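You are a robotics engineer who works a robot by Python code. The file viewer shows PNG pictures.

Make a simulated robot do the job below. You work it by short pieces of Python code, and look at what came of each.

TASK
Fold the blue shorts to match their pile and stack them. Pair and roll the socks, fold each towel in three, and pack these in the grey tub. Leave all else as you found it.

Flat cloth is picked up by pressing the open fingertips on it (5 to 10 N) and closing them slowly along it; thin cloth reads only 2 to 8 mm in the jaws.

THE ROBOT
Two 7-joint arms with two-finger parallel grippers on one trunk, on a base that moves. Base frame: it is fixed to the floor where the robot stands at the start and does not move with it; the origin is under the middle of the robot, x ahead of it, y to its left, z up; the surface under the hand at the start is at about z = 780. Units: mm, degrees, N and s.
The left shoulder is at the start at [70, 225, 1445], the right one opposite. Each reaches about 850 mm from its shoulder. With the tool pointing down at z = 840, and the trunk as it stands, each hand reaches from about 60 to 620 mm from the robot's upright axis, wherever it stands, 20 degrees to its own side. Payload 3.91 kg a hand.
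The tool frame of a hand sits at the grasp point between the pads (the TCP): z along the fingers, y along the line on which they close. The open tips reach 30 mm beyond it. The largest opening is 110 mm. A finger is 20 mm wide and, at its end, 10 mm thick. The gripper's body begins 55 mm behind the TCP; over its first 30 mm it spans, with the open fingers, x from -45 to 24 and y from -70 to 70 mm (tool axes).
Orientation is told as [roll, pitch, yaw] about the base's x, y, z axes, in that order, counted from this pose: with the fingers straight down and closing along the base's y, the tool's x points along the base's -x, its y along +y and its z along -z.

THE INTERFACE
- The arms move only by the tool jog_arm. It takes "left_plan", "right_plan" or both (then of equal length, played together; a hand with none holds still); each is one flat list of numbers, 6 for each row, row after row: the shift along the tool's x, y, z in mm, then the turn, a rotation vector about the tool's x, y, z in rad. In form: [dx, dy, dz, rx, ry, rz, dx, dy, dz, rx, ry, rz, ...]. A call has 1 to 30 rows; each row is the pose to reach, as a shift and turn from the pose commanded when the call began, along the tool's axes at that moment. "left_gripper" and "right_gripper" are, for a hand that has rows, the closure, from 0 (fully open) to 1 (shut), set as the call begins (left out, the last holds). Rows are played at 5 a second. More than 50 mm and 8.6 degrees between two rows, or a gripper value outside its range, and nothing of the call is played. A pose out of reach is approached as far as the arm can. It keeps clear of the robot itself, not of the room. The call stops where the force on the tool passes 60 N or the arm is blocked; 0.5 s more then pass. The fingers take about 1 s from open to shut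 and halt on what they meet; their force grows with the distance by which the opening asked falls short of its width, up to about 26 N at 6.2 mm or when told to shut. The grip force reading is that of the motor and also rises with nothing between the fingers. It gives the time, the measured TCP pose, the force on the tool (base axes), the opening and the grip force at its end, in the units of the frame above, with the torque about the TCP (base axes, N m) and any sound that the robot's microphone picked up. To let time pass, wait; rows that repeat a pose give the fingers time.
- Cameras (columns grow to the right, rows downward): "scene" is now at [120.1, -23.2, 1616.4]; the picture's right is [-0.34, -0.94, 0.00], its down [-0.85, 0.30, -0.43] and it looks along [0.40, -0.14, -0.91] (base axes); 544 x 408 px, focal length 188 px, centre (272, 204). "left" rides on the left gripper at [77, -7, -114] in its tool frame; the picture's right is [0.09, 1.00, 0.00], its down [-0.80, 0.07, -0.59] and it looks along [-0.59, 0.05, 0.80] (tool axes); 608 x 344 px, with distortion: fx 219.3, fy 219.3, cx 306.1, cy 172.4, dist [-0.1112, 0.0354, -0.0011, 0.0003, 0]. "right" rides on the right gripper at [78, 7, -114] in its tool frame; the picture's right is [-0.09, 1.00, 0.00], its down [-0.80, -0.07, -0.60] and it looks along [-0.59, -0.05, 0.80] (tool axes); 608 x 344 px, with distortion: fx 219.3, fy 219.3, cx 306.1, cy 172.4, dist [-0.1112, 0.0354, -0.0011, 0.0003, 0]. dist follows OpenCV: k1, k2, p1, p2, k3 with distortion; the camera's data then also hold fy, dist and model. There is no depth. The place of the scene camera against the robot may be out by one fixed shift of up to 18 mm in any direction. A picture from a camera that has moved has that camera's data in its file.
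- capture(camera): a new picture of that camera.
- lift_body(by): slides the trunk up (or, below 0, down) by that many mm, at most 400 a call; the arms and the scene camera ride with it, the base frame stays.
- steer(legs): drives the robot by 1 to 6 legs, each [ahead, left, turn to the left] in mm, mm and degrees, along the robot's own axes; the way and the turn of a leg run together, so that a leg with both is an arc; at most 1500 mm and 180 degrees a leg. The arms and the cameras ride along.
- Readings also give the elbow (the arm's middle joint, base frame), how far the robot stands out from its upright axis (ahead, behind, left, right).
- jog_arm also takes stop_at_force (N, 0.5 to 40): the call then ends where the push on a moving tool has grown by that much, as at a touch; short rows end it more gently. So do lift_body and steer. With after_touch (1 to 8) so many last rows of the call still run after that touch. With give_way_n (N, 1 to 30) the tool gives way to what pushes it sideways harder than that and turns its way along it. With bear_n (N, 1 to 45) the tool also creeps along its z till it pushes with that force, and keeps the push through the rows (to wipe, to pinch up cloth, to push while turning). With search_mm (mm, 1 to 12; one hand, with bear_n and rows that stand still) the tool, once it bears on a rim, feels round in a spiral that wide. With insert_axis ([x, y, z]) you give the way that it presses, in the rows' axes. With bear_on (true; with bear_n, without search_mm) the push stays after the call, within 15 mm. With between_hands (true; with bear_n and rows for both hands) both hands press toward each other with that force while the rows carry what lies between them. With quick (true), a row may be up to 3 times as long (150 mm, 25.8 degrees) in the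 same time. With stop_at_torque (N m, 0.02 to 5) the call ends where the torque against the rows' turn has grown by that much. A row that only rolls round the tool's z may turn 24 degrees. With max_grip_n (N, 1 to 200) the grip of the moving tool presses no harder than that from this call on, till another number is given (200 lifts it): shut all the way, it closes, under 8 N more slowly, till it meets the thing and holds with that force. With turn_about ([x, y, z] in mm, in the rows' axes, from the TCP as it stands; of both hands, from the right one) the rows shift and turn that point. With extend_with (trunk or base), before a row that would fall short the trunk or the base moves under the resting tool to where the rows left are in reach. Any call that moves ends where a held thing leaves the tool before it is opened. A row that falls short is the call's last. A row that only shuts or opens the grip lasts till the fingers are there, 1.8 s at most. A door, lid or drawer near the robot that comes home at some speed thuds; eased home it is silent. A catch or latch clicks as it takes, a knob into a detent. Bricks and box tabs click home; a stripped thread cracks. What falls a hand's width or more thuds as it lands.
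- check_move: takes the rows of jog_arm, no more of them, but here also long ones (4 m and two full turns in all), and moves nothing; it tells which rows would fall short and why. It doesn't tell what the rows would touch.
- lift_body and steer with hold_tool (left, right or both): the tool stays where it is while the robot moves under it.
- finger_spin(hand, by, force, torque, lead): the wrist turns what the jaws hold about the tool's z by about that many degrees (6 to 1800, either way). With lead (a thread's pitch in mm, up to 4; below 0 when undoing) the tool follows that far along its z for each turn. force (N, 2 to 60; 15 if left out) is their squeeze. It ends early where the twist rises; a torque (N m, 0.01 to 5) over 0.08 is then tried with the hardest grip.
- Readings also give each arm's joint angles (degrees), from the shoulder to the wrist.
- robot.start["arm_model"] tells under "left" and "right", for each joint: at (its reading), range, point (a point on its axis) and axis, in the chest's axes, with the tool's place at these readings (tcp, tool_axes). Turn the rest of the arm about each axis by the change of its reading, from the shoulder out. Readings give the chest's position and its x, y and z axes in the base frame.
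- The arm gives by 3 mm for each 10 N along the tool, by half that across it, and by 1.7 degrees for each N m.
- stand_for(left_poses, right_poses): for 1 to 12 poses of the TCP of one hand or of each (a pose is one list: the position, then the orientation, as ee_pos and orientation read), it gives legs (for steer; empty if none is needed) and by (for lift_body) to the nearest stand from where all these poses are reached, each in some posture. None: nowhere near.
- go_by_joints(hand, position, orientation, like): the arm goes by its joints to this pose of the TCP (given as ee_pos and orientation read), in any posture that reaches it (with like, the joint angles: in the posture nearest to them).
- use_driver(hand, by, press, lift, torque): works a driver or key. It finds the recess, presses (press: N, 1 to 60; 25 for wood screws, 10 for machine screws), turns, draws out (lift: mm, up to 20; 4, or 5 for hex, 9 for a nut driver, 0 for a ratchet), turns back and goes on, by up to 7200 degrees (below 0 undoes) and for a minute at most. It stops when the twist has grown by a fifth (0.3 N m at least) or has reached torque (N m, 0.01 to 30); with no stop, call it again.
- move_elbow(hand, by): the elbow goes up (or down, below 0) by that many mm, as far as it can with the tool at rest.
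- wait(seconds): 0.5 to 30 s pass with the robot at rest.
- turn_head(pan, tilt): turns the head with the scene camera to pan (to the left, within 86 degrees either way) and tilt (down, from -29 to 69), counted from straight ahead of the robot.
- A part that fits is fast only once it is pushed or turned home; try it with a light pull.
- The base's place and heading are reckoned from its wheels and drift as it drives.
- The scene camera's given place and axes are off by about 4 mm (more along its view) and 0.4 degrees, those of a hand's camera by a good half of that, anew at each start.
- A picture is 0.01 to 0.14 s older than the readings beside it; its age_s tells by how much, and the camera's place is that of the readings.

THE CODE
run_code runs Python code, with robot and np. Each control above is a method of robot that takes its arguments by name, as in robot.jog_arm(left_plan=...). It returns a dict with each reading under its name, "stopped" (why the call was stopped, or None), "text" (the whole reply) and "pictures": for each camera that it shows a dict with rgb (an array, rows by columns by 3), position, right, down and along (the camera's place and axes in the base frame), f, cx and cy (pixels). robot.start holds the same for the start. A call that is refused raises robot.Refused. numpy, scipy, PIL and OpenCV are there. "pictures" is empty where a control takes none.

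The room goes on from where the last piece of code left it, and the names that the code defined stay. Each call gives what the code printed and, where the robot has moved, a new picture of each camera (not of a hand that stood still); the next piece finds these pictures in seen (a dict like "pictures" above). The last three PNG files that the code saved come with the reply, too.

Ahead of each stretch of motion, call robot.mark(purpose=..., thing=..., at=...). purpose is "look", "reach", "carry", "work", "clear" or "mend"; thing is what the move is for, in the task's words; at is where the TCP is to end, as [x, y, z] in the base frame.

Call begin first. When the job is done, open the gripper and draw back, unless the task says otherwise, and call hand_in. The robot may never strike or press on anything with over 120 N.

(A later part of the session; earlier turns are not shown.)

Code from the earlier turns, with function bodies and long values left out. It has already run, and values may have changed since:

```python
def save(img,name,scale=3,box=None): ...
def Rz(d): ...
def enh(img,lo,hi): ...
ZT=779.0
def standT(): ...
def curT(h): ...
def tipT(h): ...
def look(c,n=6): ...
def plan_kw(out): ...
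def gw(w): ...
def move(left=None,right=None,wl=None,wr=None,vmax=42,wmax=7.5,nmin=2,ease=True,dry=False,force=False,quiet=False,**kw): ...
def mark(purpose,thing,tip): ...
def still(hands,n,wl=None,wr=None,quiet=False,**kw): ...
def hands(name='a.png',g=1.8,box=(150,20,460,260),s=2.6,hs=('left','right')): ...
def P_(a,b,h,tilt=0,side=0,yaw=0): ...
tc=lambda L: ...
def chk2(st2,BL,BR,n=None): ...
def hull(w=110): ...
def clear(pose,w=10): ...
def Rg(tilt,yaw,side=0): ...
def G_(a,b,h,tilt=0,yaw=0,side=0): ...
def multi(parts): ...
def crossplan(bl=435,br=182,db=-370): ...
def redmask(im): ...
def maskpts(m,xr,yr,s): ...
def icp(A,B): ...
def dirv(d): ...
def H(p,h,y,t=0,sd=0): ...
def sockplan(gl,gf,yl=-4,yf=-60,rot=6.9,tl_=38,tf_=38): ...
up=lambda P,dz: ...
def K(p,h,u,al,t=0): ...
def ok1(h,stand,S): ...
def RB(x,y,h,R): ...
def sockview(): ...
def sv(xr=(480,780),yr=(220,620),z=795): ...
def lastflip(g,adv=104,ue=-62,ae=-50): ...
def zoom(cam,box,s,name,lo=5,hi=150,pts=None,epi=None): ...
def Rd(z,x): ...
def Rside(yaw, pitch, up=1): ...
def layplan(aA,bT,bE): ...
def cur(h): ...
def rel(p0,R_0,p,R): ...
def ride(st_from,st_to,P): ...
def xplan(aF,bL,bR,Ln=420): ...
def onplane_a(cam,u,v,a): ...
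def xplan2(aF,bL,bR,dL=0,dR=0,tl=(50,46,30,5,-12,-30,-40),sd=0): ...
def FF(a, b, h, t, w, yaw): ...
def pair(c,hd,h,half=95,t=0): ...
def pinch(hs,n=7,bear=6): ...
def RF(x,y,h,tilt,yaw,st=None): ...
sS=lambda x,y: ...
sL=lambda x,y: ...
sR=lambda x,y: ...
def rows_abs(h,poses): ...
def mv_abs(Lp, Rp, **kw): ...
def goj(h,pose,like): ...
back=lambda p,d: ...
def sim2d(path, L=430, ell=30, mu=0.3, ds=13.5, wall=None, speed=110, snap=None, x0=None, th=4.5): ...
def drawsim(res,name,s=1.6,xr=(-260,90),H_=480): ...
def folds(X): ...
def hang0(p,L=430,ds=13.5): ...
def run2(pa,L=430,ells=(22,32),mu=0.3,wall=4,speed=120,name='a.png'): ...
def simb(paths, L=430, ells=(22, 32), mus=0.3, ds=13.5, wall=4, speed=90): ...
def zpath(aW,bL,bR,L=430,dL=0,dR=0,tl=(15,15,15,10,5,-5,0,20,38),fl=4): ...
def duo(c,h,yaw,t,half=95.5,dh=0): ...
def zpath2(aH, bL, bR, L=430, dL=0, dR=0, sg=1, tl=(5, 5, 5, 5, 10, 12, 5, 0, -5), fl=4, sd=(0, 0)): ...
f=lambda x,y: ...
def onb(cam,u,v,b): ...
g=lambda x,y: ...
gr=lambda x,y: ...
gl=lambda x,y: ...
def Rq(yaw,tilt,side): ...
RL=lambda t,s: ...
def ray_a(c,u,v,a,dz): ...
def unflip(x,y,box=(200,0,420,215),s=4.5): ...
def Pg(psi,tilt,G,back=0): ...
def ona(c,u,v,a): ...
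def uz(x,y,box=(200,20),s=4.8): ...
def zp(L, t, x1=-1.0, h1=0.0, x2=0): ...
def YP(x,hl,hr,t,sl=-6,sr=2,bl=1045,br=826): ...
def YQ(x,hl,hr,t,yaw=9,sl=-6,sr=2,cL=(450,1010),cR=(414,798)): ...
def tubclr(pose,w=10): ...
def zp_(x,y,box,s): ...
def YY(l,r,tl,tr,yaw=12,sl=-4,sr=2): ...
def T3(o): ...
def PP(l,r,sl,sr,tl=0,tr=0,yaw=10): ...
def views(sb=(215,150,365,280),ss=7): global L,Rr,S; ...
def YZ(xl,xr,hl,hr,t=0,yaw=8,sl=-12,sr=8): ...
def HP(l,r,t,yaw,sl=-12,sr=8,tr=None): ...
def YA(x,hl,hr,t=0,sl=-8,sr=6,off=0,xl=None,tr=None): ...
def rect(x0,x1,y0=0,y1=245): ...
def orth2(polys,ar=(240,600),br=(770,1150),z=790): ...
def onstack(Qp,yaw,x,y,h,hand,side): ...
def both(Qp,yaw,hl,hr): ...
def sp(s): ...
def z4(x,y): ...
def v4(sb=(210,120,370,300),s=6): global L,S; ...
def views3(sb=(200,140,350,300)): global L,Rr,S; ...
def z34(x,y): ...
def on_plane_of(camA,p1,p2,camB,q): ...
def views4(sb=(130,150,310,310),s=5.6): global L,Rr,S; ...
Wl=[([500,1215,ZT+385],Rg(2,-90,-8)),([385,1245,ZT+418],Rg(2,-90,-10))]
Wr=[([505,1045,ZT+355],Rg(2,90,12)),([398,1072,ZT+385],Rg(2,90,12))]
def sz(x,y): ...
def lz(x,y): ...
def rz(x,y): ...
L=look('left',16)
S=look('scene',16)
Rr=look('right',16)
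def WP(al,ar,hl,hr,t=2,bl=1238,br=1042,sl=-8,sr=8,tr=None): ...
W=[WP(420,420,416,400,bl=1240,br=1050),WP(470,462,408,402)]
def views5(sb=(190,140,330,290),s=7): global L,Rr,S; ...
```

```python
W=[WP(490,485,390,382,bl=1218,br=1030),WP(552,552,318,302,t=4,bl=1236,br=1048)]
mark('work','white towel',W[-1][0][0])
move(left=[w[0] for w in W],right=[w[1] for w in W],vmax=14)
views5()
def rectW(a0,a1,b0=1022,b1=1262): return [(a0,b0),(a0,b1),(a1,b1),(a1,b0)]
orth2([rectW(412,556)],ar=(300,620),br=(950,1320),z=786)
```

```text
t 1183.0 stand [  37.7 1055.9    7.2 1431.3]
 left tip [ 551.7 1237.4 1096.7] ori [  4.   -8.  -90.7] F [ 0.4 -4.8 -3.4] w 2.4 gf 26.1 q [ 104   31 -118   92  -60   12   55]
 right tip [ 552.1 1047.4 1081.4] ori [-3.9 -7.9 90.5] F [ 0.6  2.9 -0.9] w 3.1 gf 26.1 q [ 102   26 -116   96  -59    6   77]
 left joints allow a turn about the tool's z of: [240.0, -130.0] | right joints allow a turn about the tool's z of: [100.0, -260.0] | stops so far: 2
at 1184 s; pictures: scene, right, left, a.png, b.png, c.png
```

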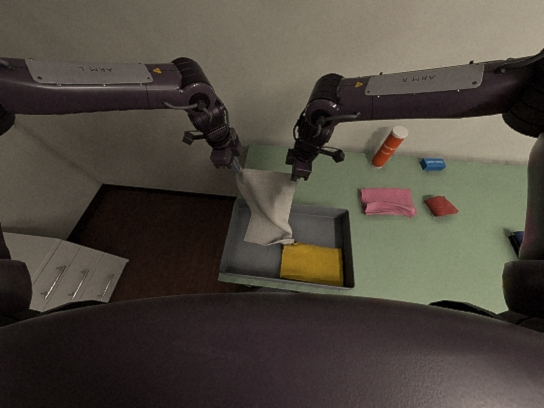

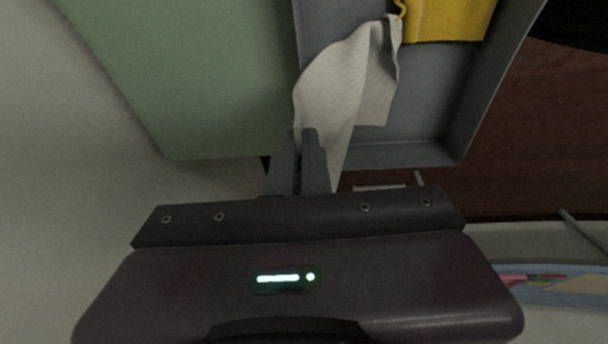

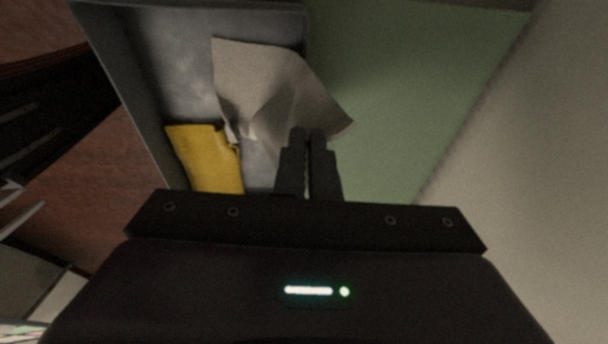

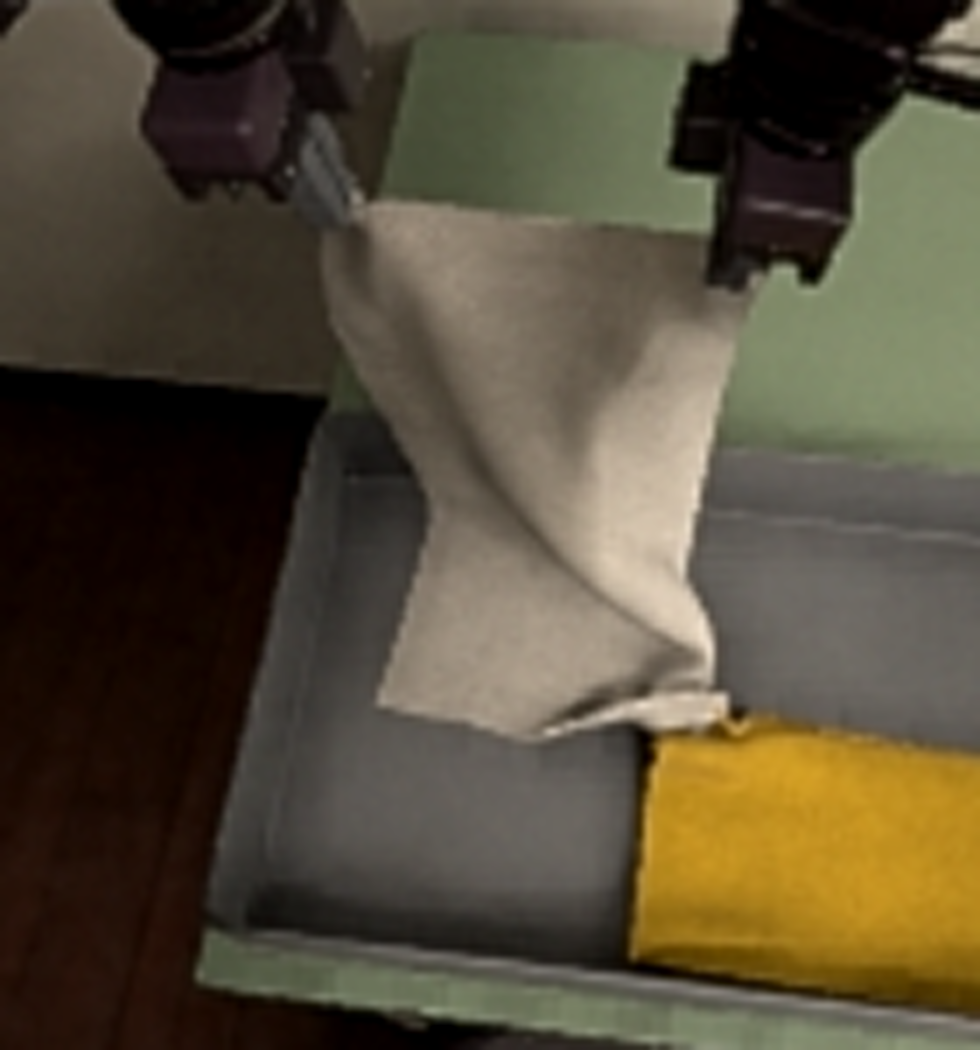

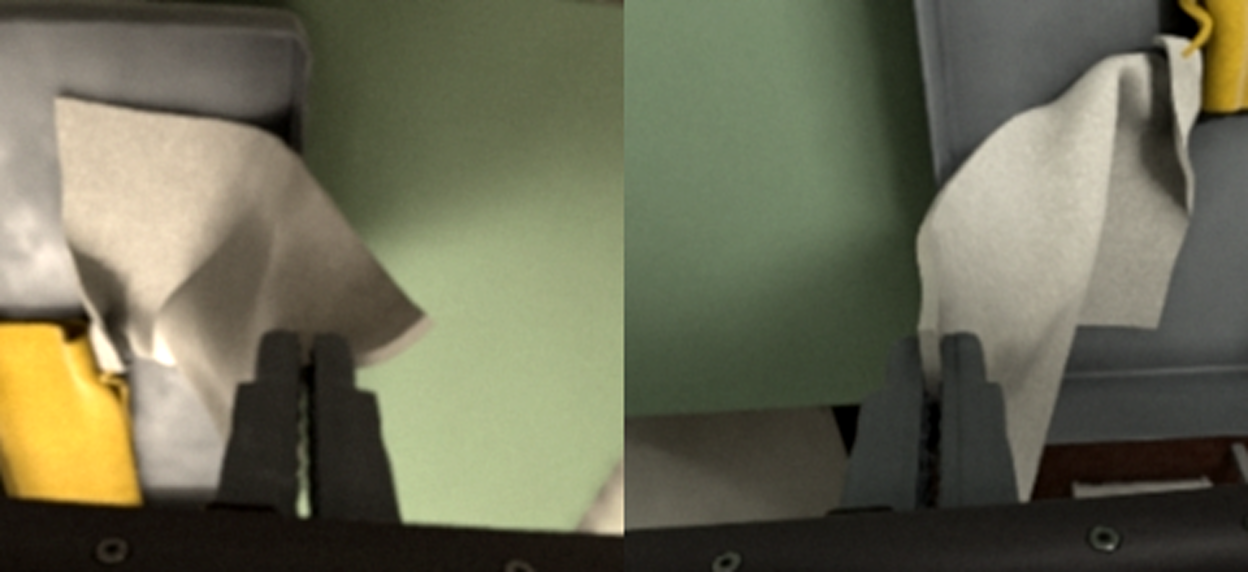

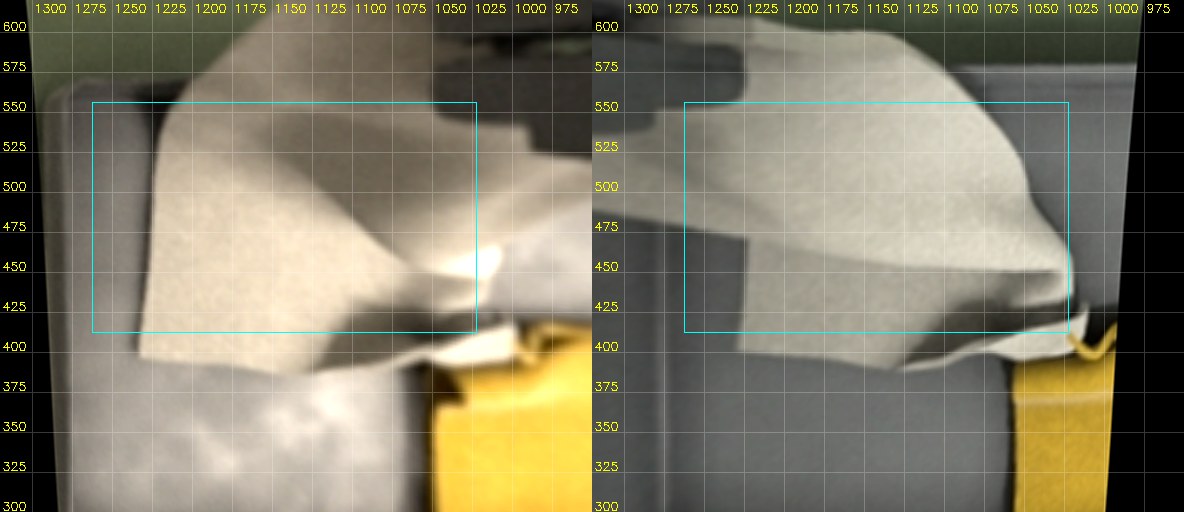

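```python
W=[WP(590,600,305,305,t=8,bl=1205,br=1017),WP(635,665,280,292,t=12,bl=1192,br=1007,sr=6)]
mark('work','white towel',W[-1][0][0])
move(left=[w[0] for w in W],right=[w[1] for w in W],vmax=14)
views5();orth2([rectW(400,550,995,1232)],ar=(300,620),br=(930,1300),z=786)
```

```text
t 1186.1 stand [  37.7 1055.9    7.2 1430.2]
 left tip [ 635.4 1191.9 1059.3] ori [ 12.1  -7.6 -91.7] F [ 1.6 -4.  -2.2] w 2.2 gf 26.1 q [  97   17 -119   74  -52    8   52]
 right tip [ 665.2 1006.2 1070.7] ori [-12.1  -5.8  91.1] F [ 0.6  2.  -2.7] w 3.1 gf 25.6 q [ 100   24 -122   78  -54    6   64]
 left joints allow a turn about the tool's z of: [240.0, -140.0] | right joints allow a turn about the tool's z of: [120.0, -250.0] | stops so far: 2
at 1186 s; pictures: scene, right, left, a.png, b.png, c.png
```

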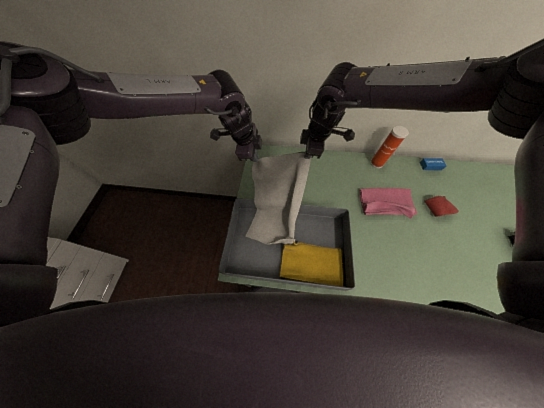

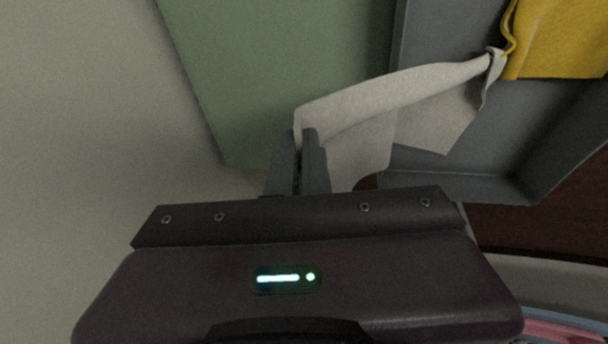

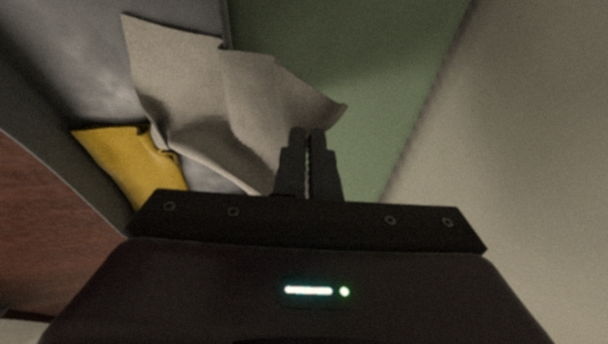

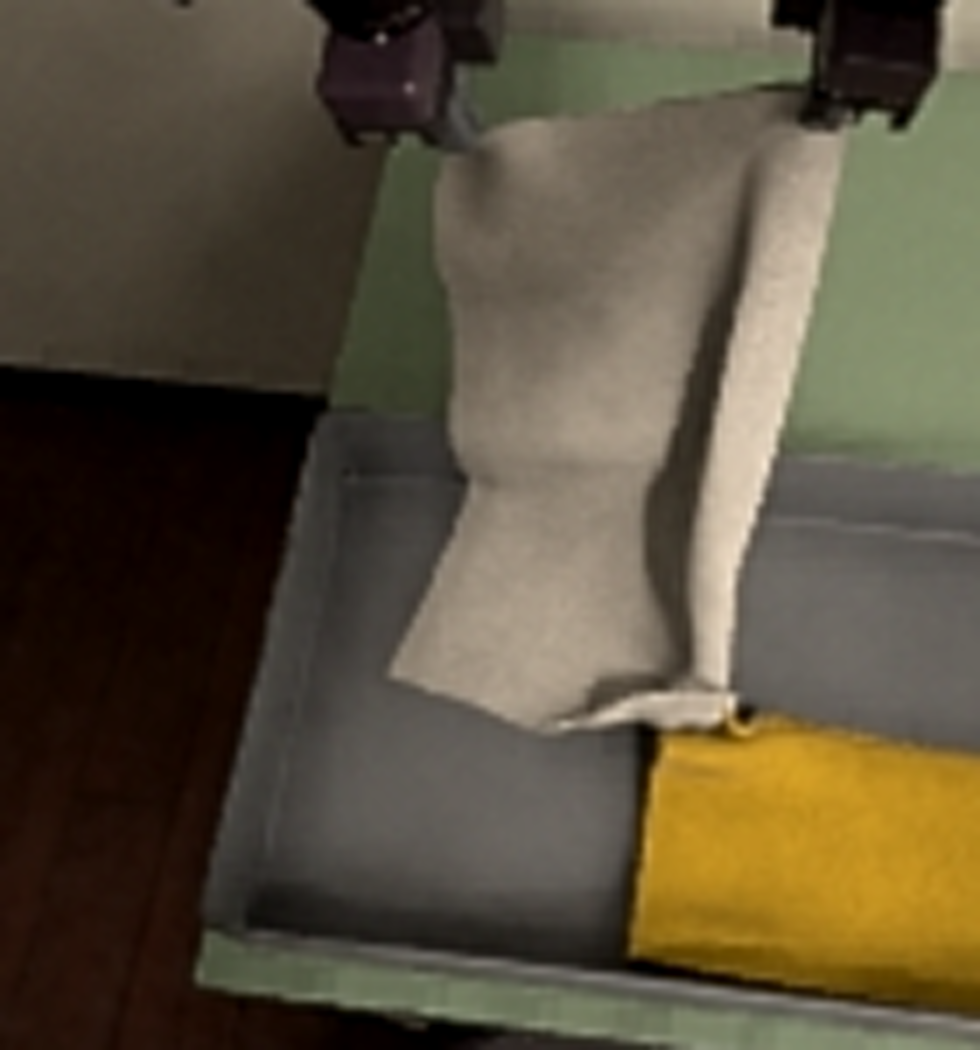

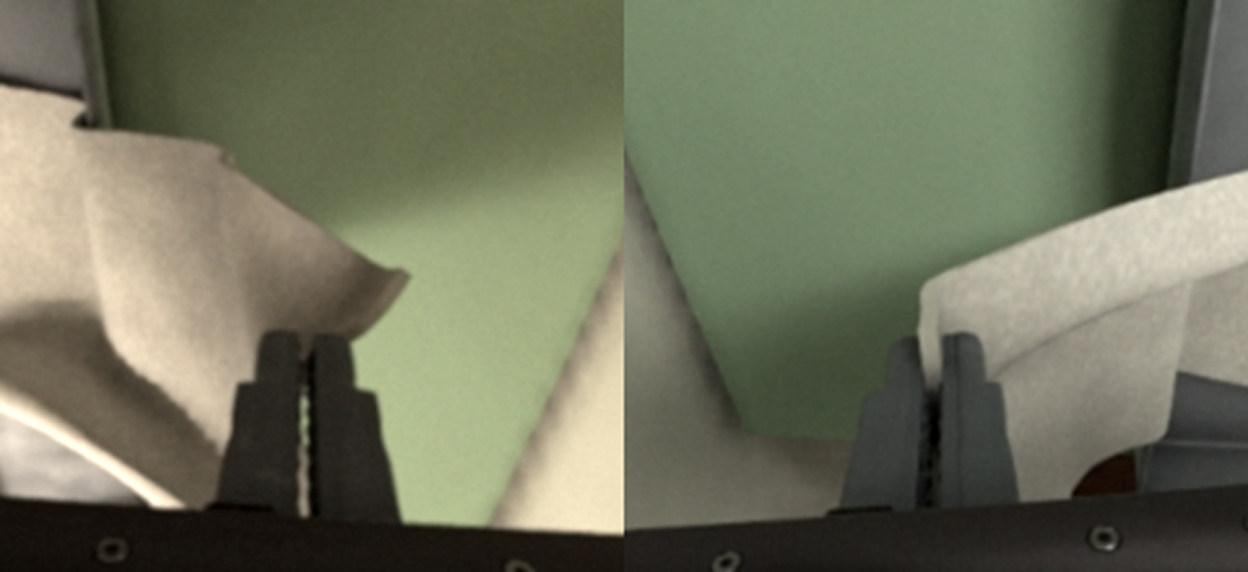

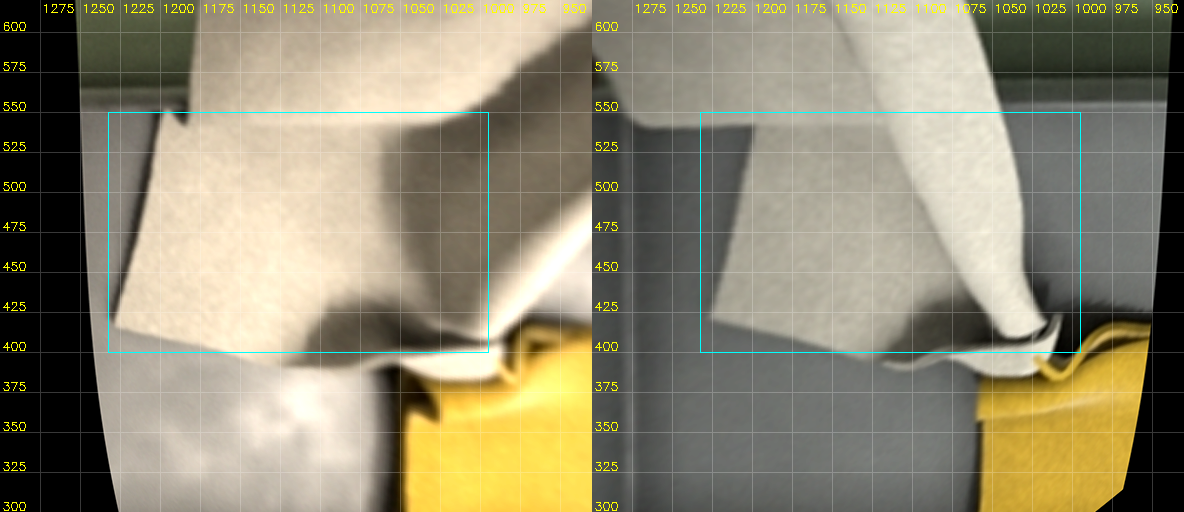

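```python
Wq=np.array([392,997.]);yw=9
dd=np.array([np.cos(np.radians(yw)),-np.sin(np.radians(yw))]);ee=np.array([np.sin(np.radians(yw)),np.cos(np.radians(yw))])
def WA(x,hl,hr,t=0,sl=-6,sr=6,off=0,xl=None,tr=None):
    l=Wq+(206+off)*ee+(x if xl is None else xl)*dd;r=Wq+(18+off)*ee+x*dd
    return ([l[0],l[1],ZT+hl],Rz(-yw)@Rg(t,-90,sl)),([r[0],r[1],ZT+hr],Rz(-yw)@Rg(t if tr is None else tr,90,sr))
def rect(x0,x1,y0=0,y1=232): return [Wq+x*dd+y*ee for x,y in ((x0,y0),(x0,y1),(x1,y1),(x1,y0))]
W=[WA(255,235,235,14,off=5),WA(262,165,160,18,off=18)]
for w in W: print(np.round(w[0][0]),np.round(w[1][0]),tubclr(w[0]),tubclr(w[1]))
mark('work','white towel',W[-1][0][0])
move(left=[w[0] for w in W],right=[w[1] for w in W],vmax=14)
views5();orth2([rect(0,145)],ar=(300,620),br=(930,1300),z=786)
```

```text
[ 677. 1166. 1014.] [ 647.  980. 1014.] 199.7 199.7
[ 686. 1177.  944.] [656. 992. 939.] 123.4 118.4
t 1189.3 stand [  37.7 1055.9    7.2 1430.4]
 left tip [ 686.4 1177.4  943.4] ori [  18.1   -5.8 -101. ] F [ 0.3 -4.1 -1.8] w 2.2 gf 26.4 q [  80    4 -123   46  -39    9   36]
 right tip [656.2 991.5 939.4] ori [-18.1  -6.   83. ] F [0.7 0.5 0.6] w 3.1 gf 26.2 q [  83   23 -122   73  -42  -11   68]
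 left joints allow a turn about the tool's z of: [230.0, -260.0] | right joints allow a turn about the tool's z of: [260.0, -250.0] | stops so far: 2
at 1190 s; pictures: scene, right, left, a.png, b.png, c.png
```

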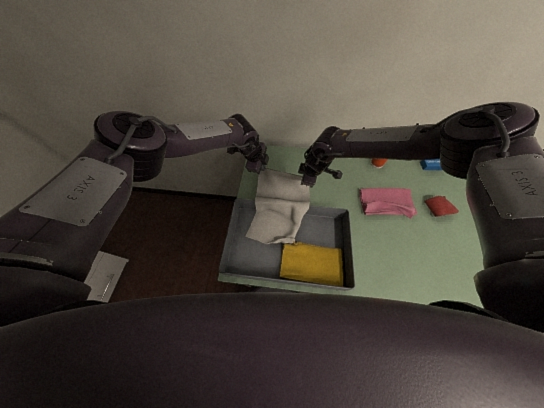

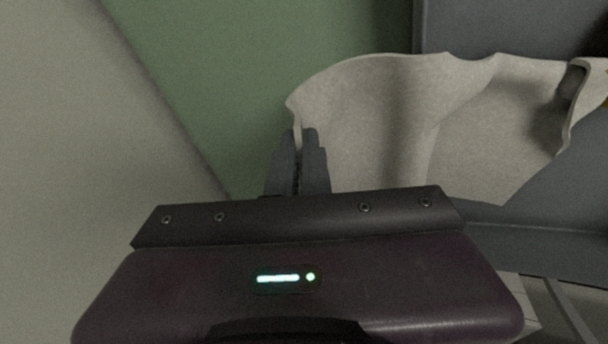

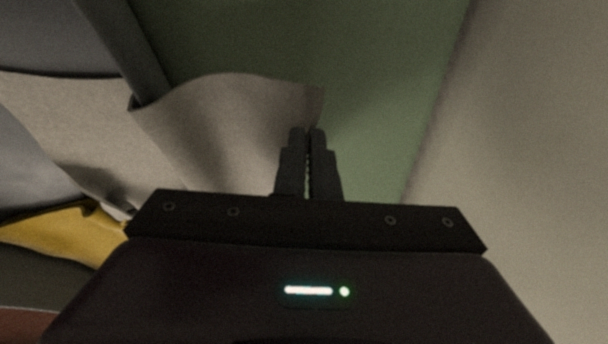

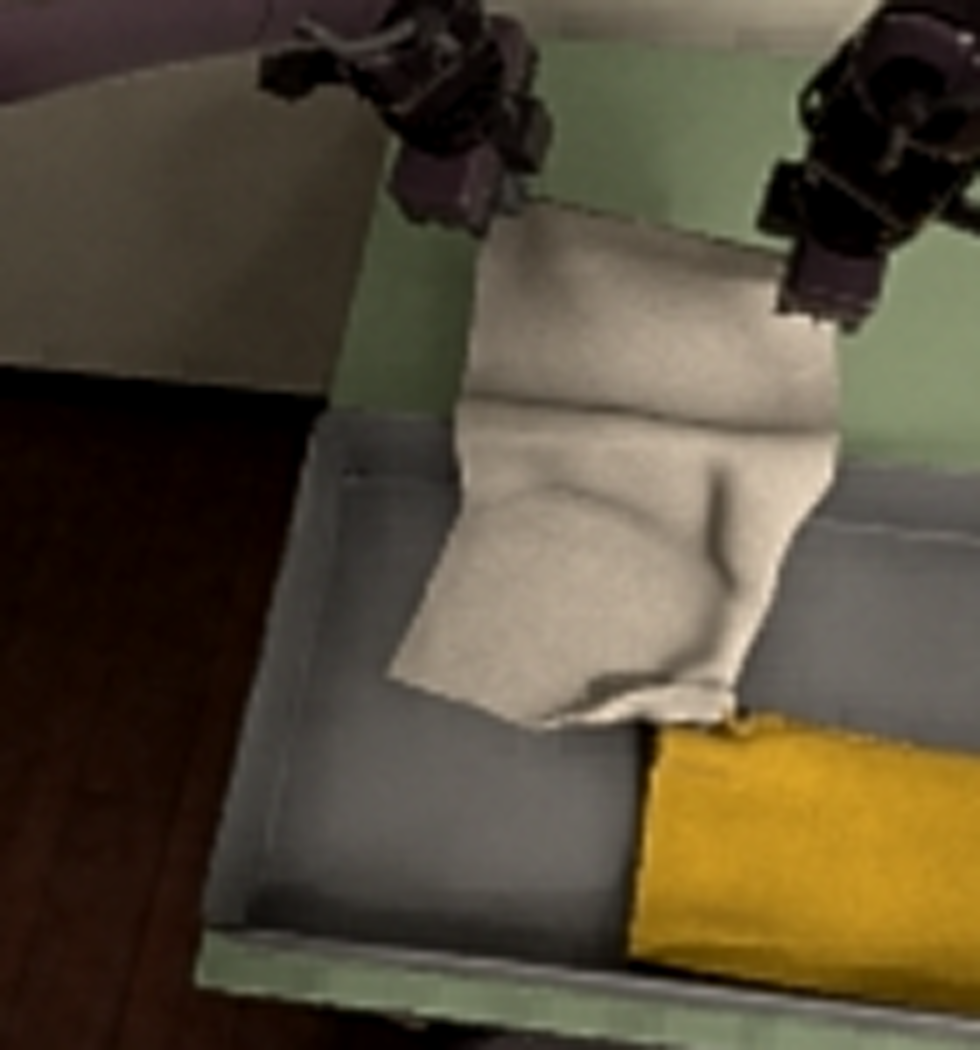

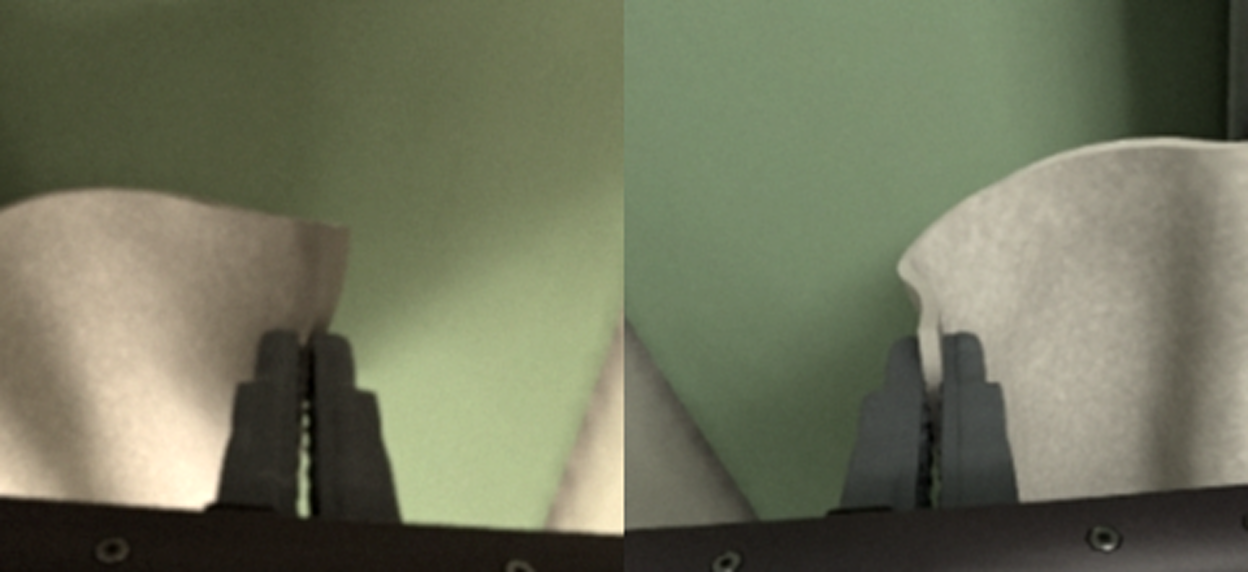

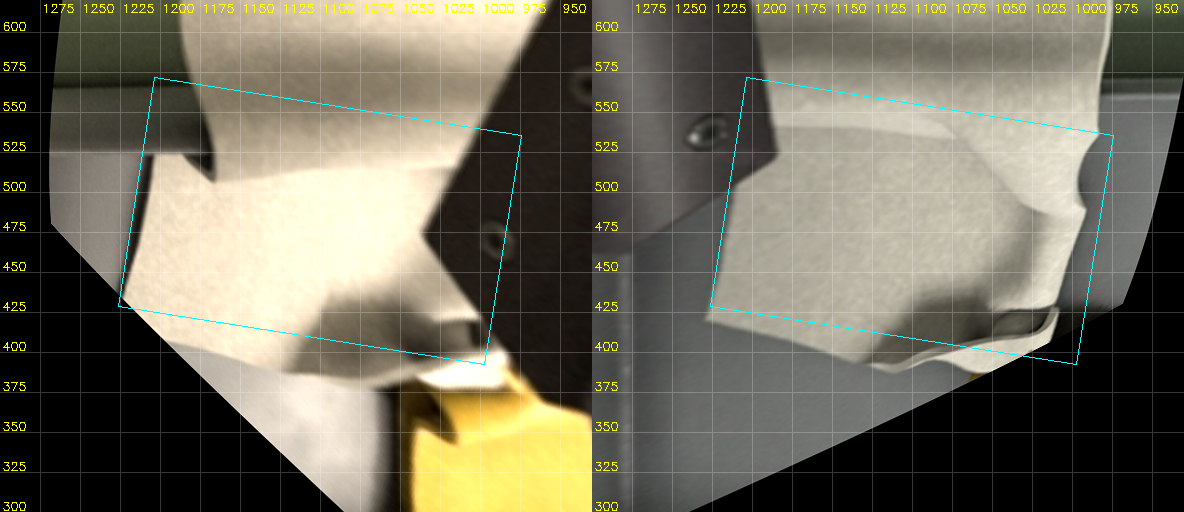

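```python
print(standT(), tipT('left'), tipT('right'))
```

```text
(np.float64(37.70035928571046), np.float64(1055.8767413432915), 7.199999999999999, 1430.4) [ 686.36947339 1177.40847818  943.43050705] [656.24601655 991.52240648 939.44073879]
at 1190 s; pictures: none, as the robot has not moved
```

```python
views5(sb=(170,100,380,300),s=5)
save(np.hstack([enh(L['rgb'],5,170),enh(Rr['rgb'],10,200)]),'c.png',1.5)
print(dd,ee,Wq,yw)
```

```text
[ 0.98768834 -0.15643447] [0.15643447 0.98768834] [392. 997.] 9
at 1190 s; pictures: a.png, b.png, c.png
```

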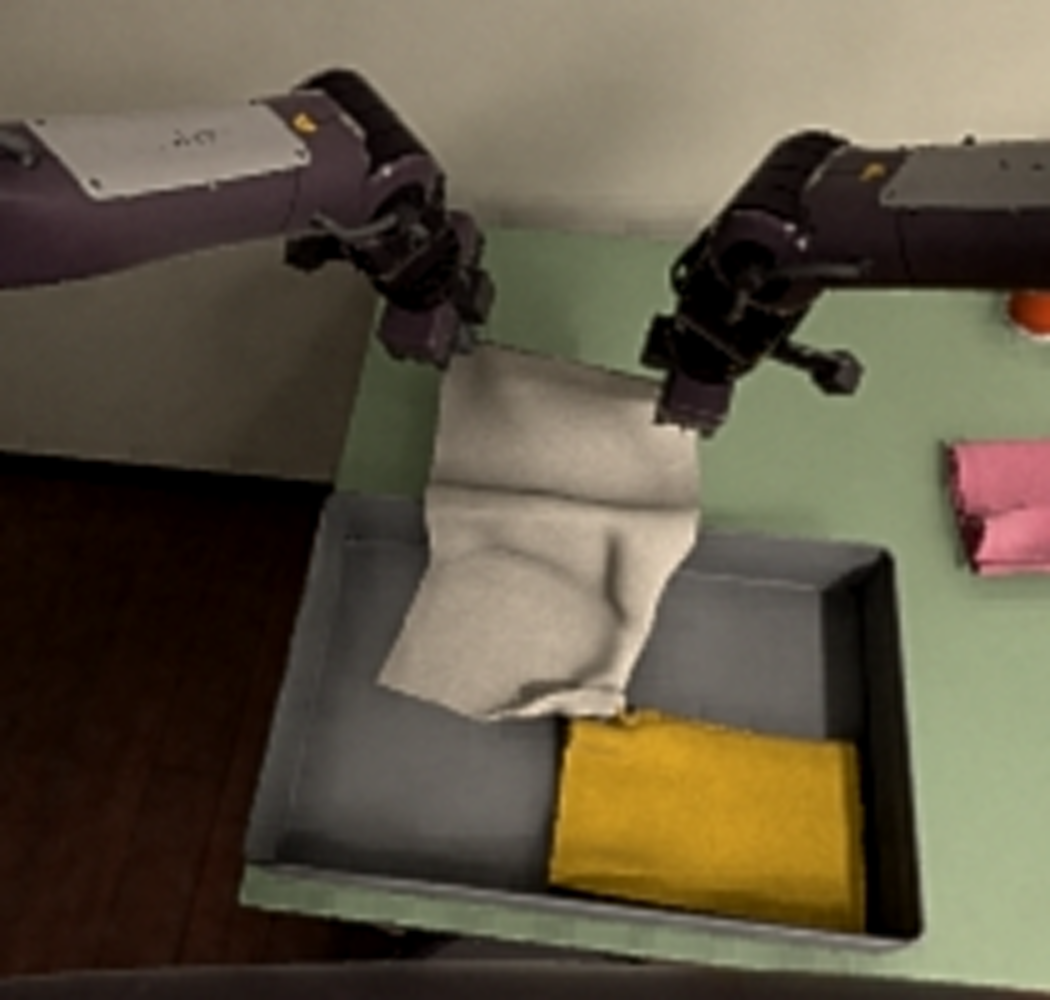

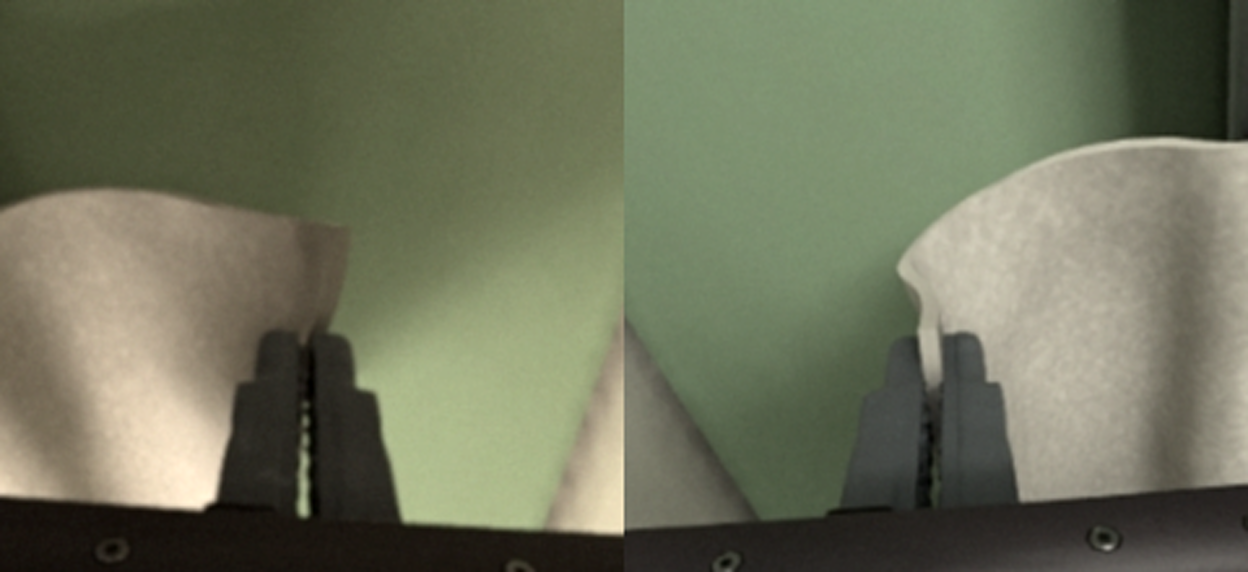

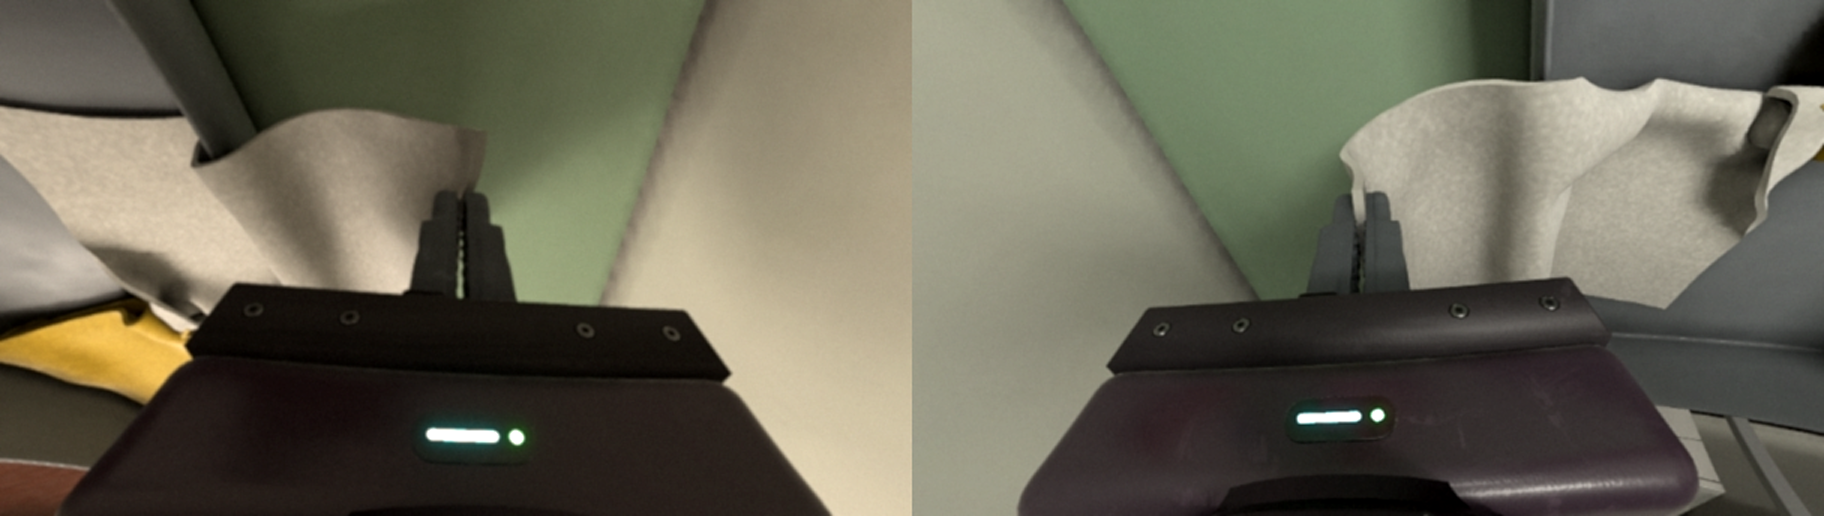

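```python
P=[WA(215,262,252,10,off=14),WA(150,308,294,0,off=10)]
print(move(left=[p[0] for p in P],right=[p[1] for p in P],dry=True))
mark('work','white towel',P[-1][0][0])
r=move(left=[p[0] for p in P],right=[p[1] for p in P],vmax=26)
views5(sb=(170,100,380,300),s=5)
save(np.hstack([enh(L['rgb'],5,170)[0:240,60:500],enh(Rr['rgb'],10,200)[0:240,110:550]]),'b.png',2)
orth2([rect(0,148)],ar=(240,620),br=(900,1300))
```

```text
rows 6 every row is in reach
True
t 1192.6 stand [  37.7 1055.9    7.2 1430.7]
 left tip [ 573.7 1187.5 1086.8] ori [ -0.   -6.  -98.6] F [ 0.4 -0.7 -3.9] w 2.2 gf 25.5 q [ 100   17 -115   77  -65   18   46]
 right tip [ 545.1 1001.5 1073.1] ori [-0.4 -5.8 81. ] F [ 2.8  1.8 -0.7] w 3.1 gf 26.0 q [  98   33 -112   98  -66    4   81]
 left joints allow a turn about the tool's z of: [240.0, -130.0] | right joints allow a turn about the tool's z of: [100.0, -270.0] | stops so far: 2
at 1193 s; pictures: scene, right, left, a.png, b.png, c.png
```

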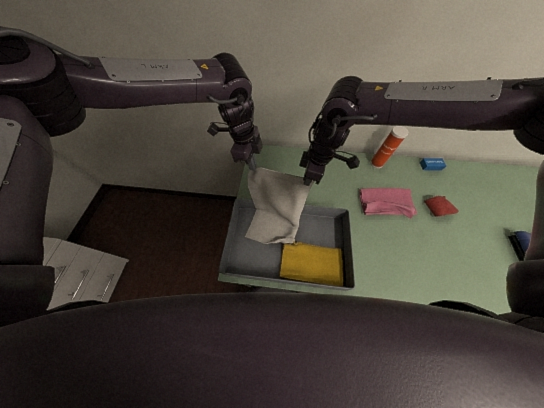

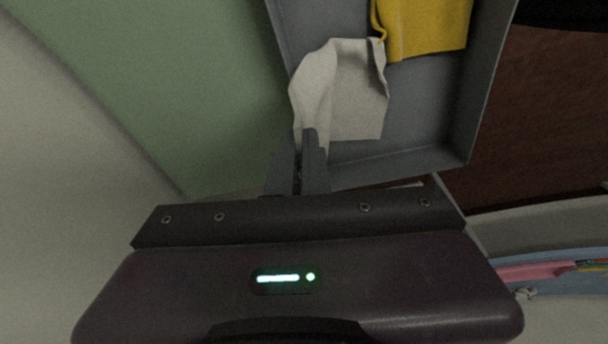

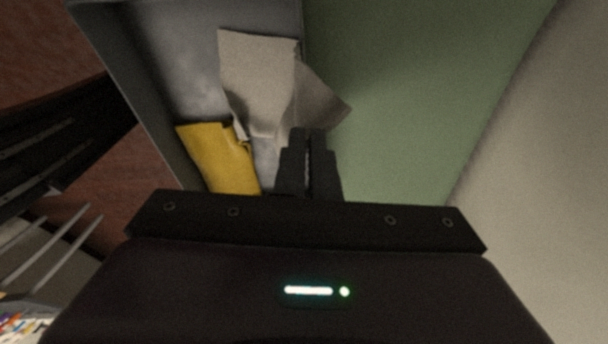

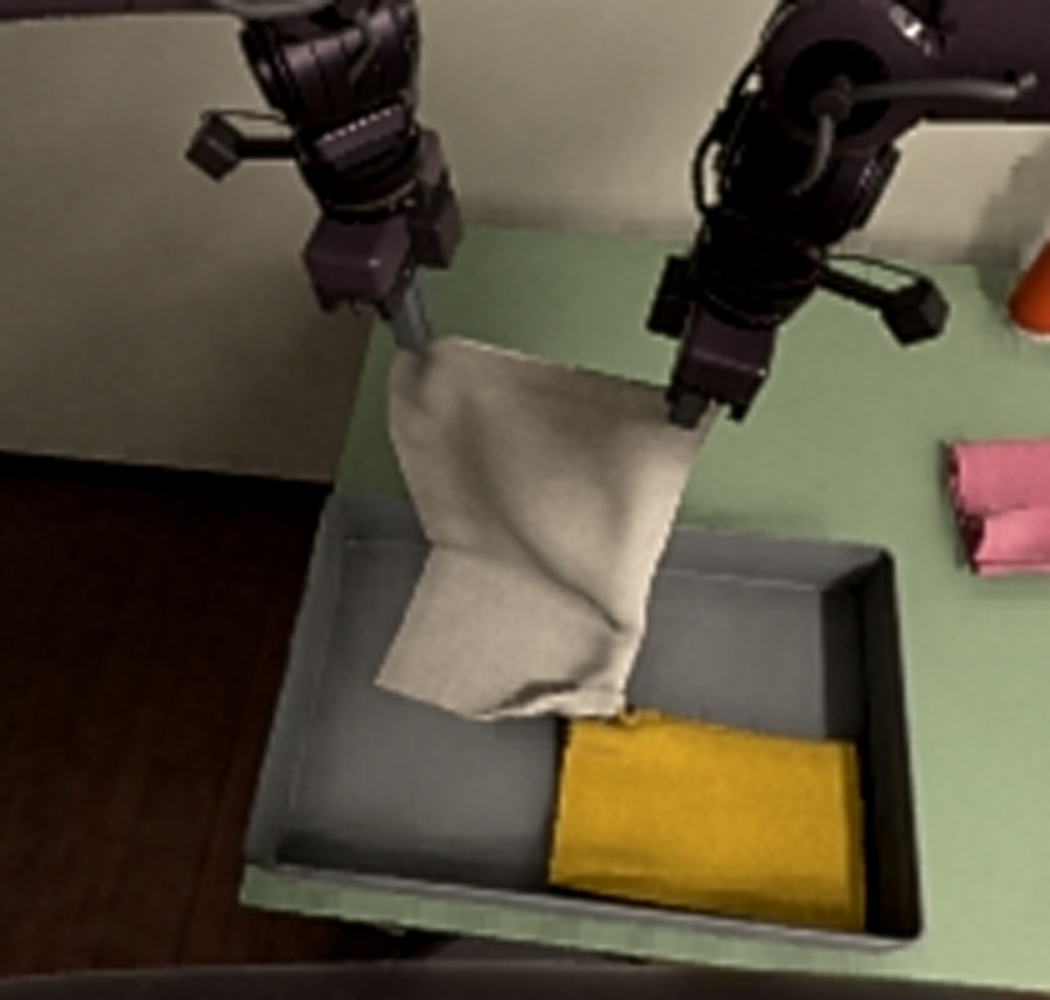

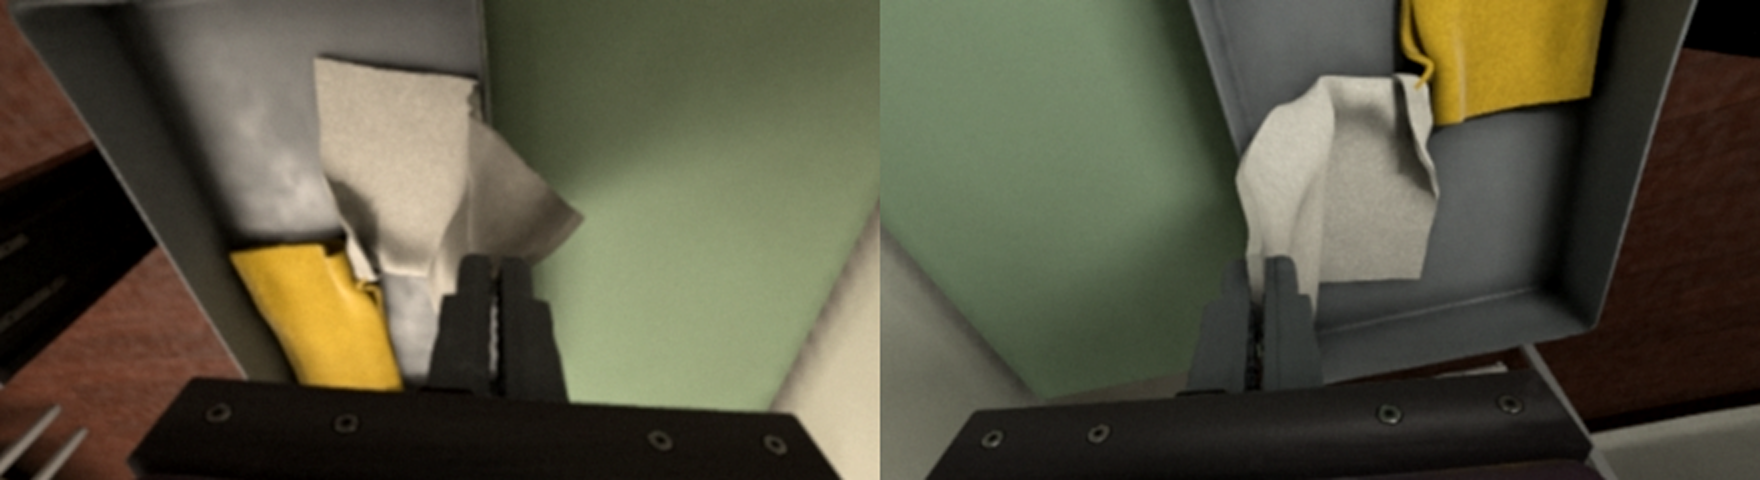

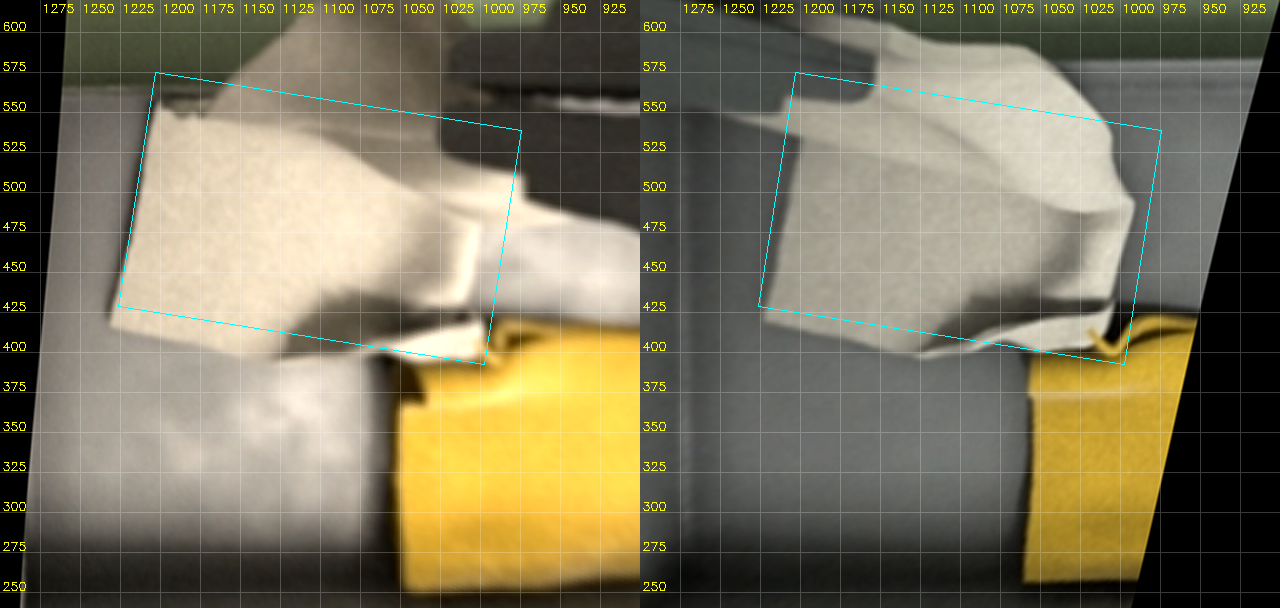

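```python
zoom(L,(200,10,370,170),6,'a.png',5,150)
zoom(Rr,(270,10,430,170),6,'b.png',10,200)
```

```text
at 1193 s; pictures: a.png, b.png
```

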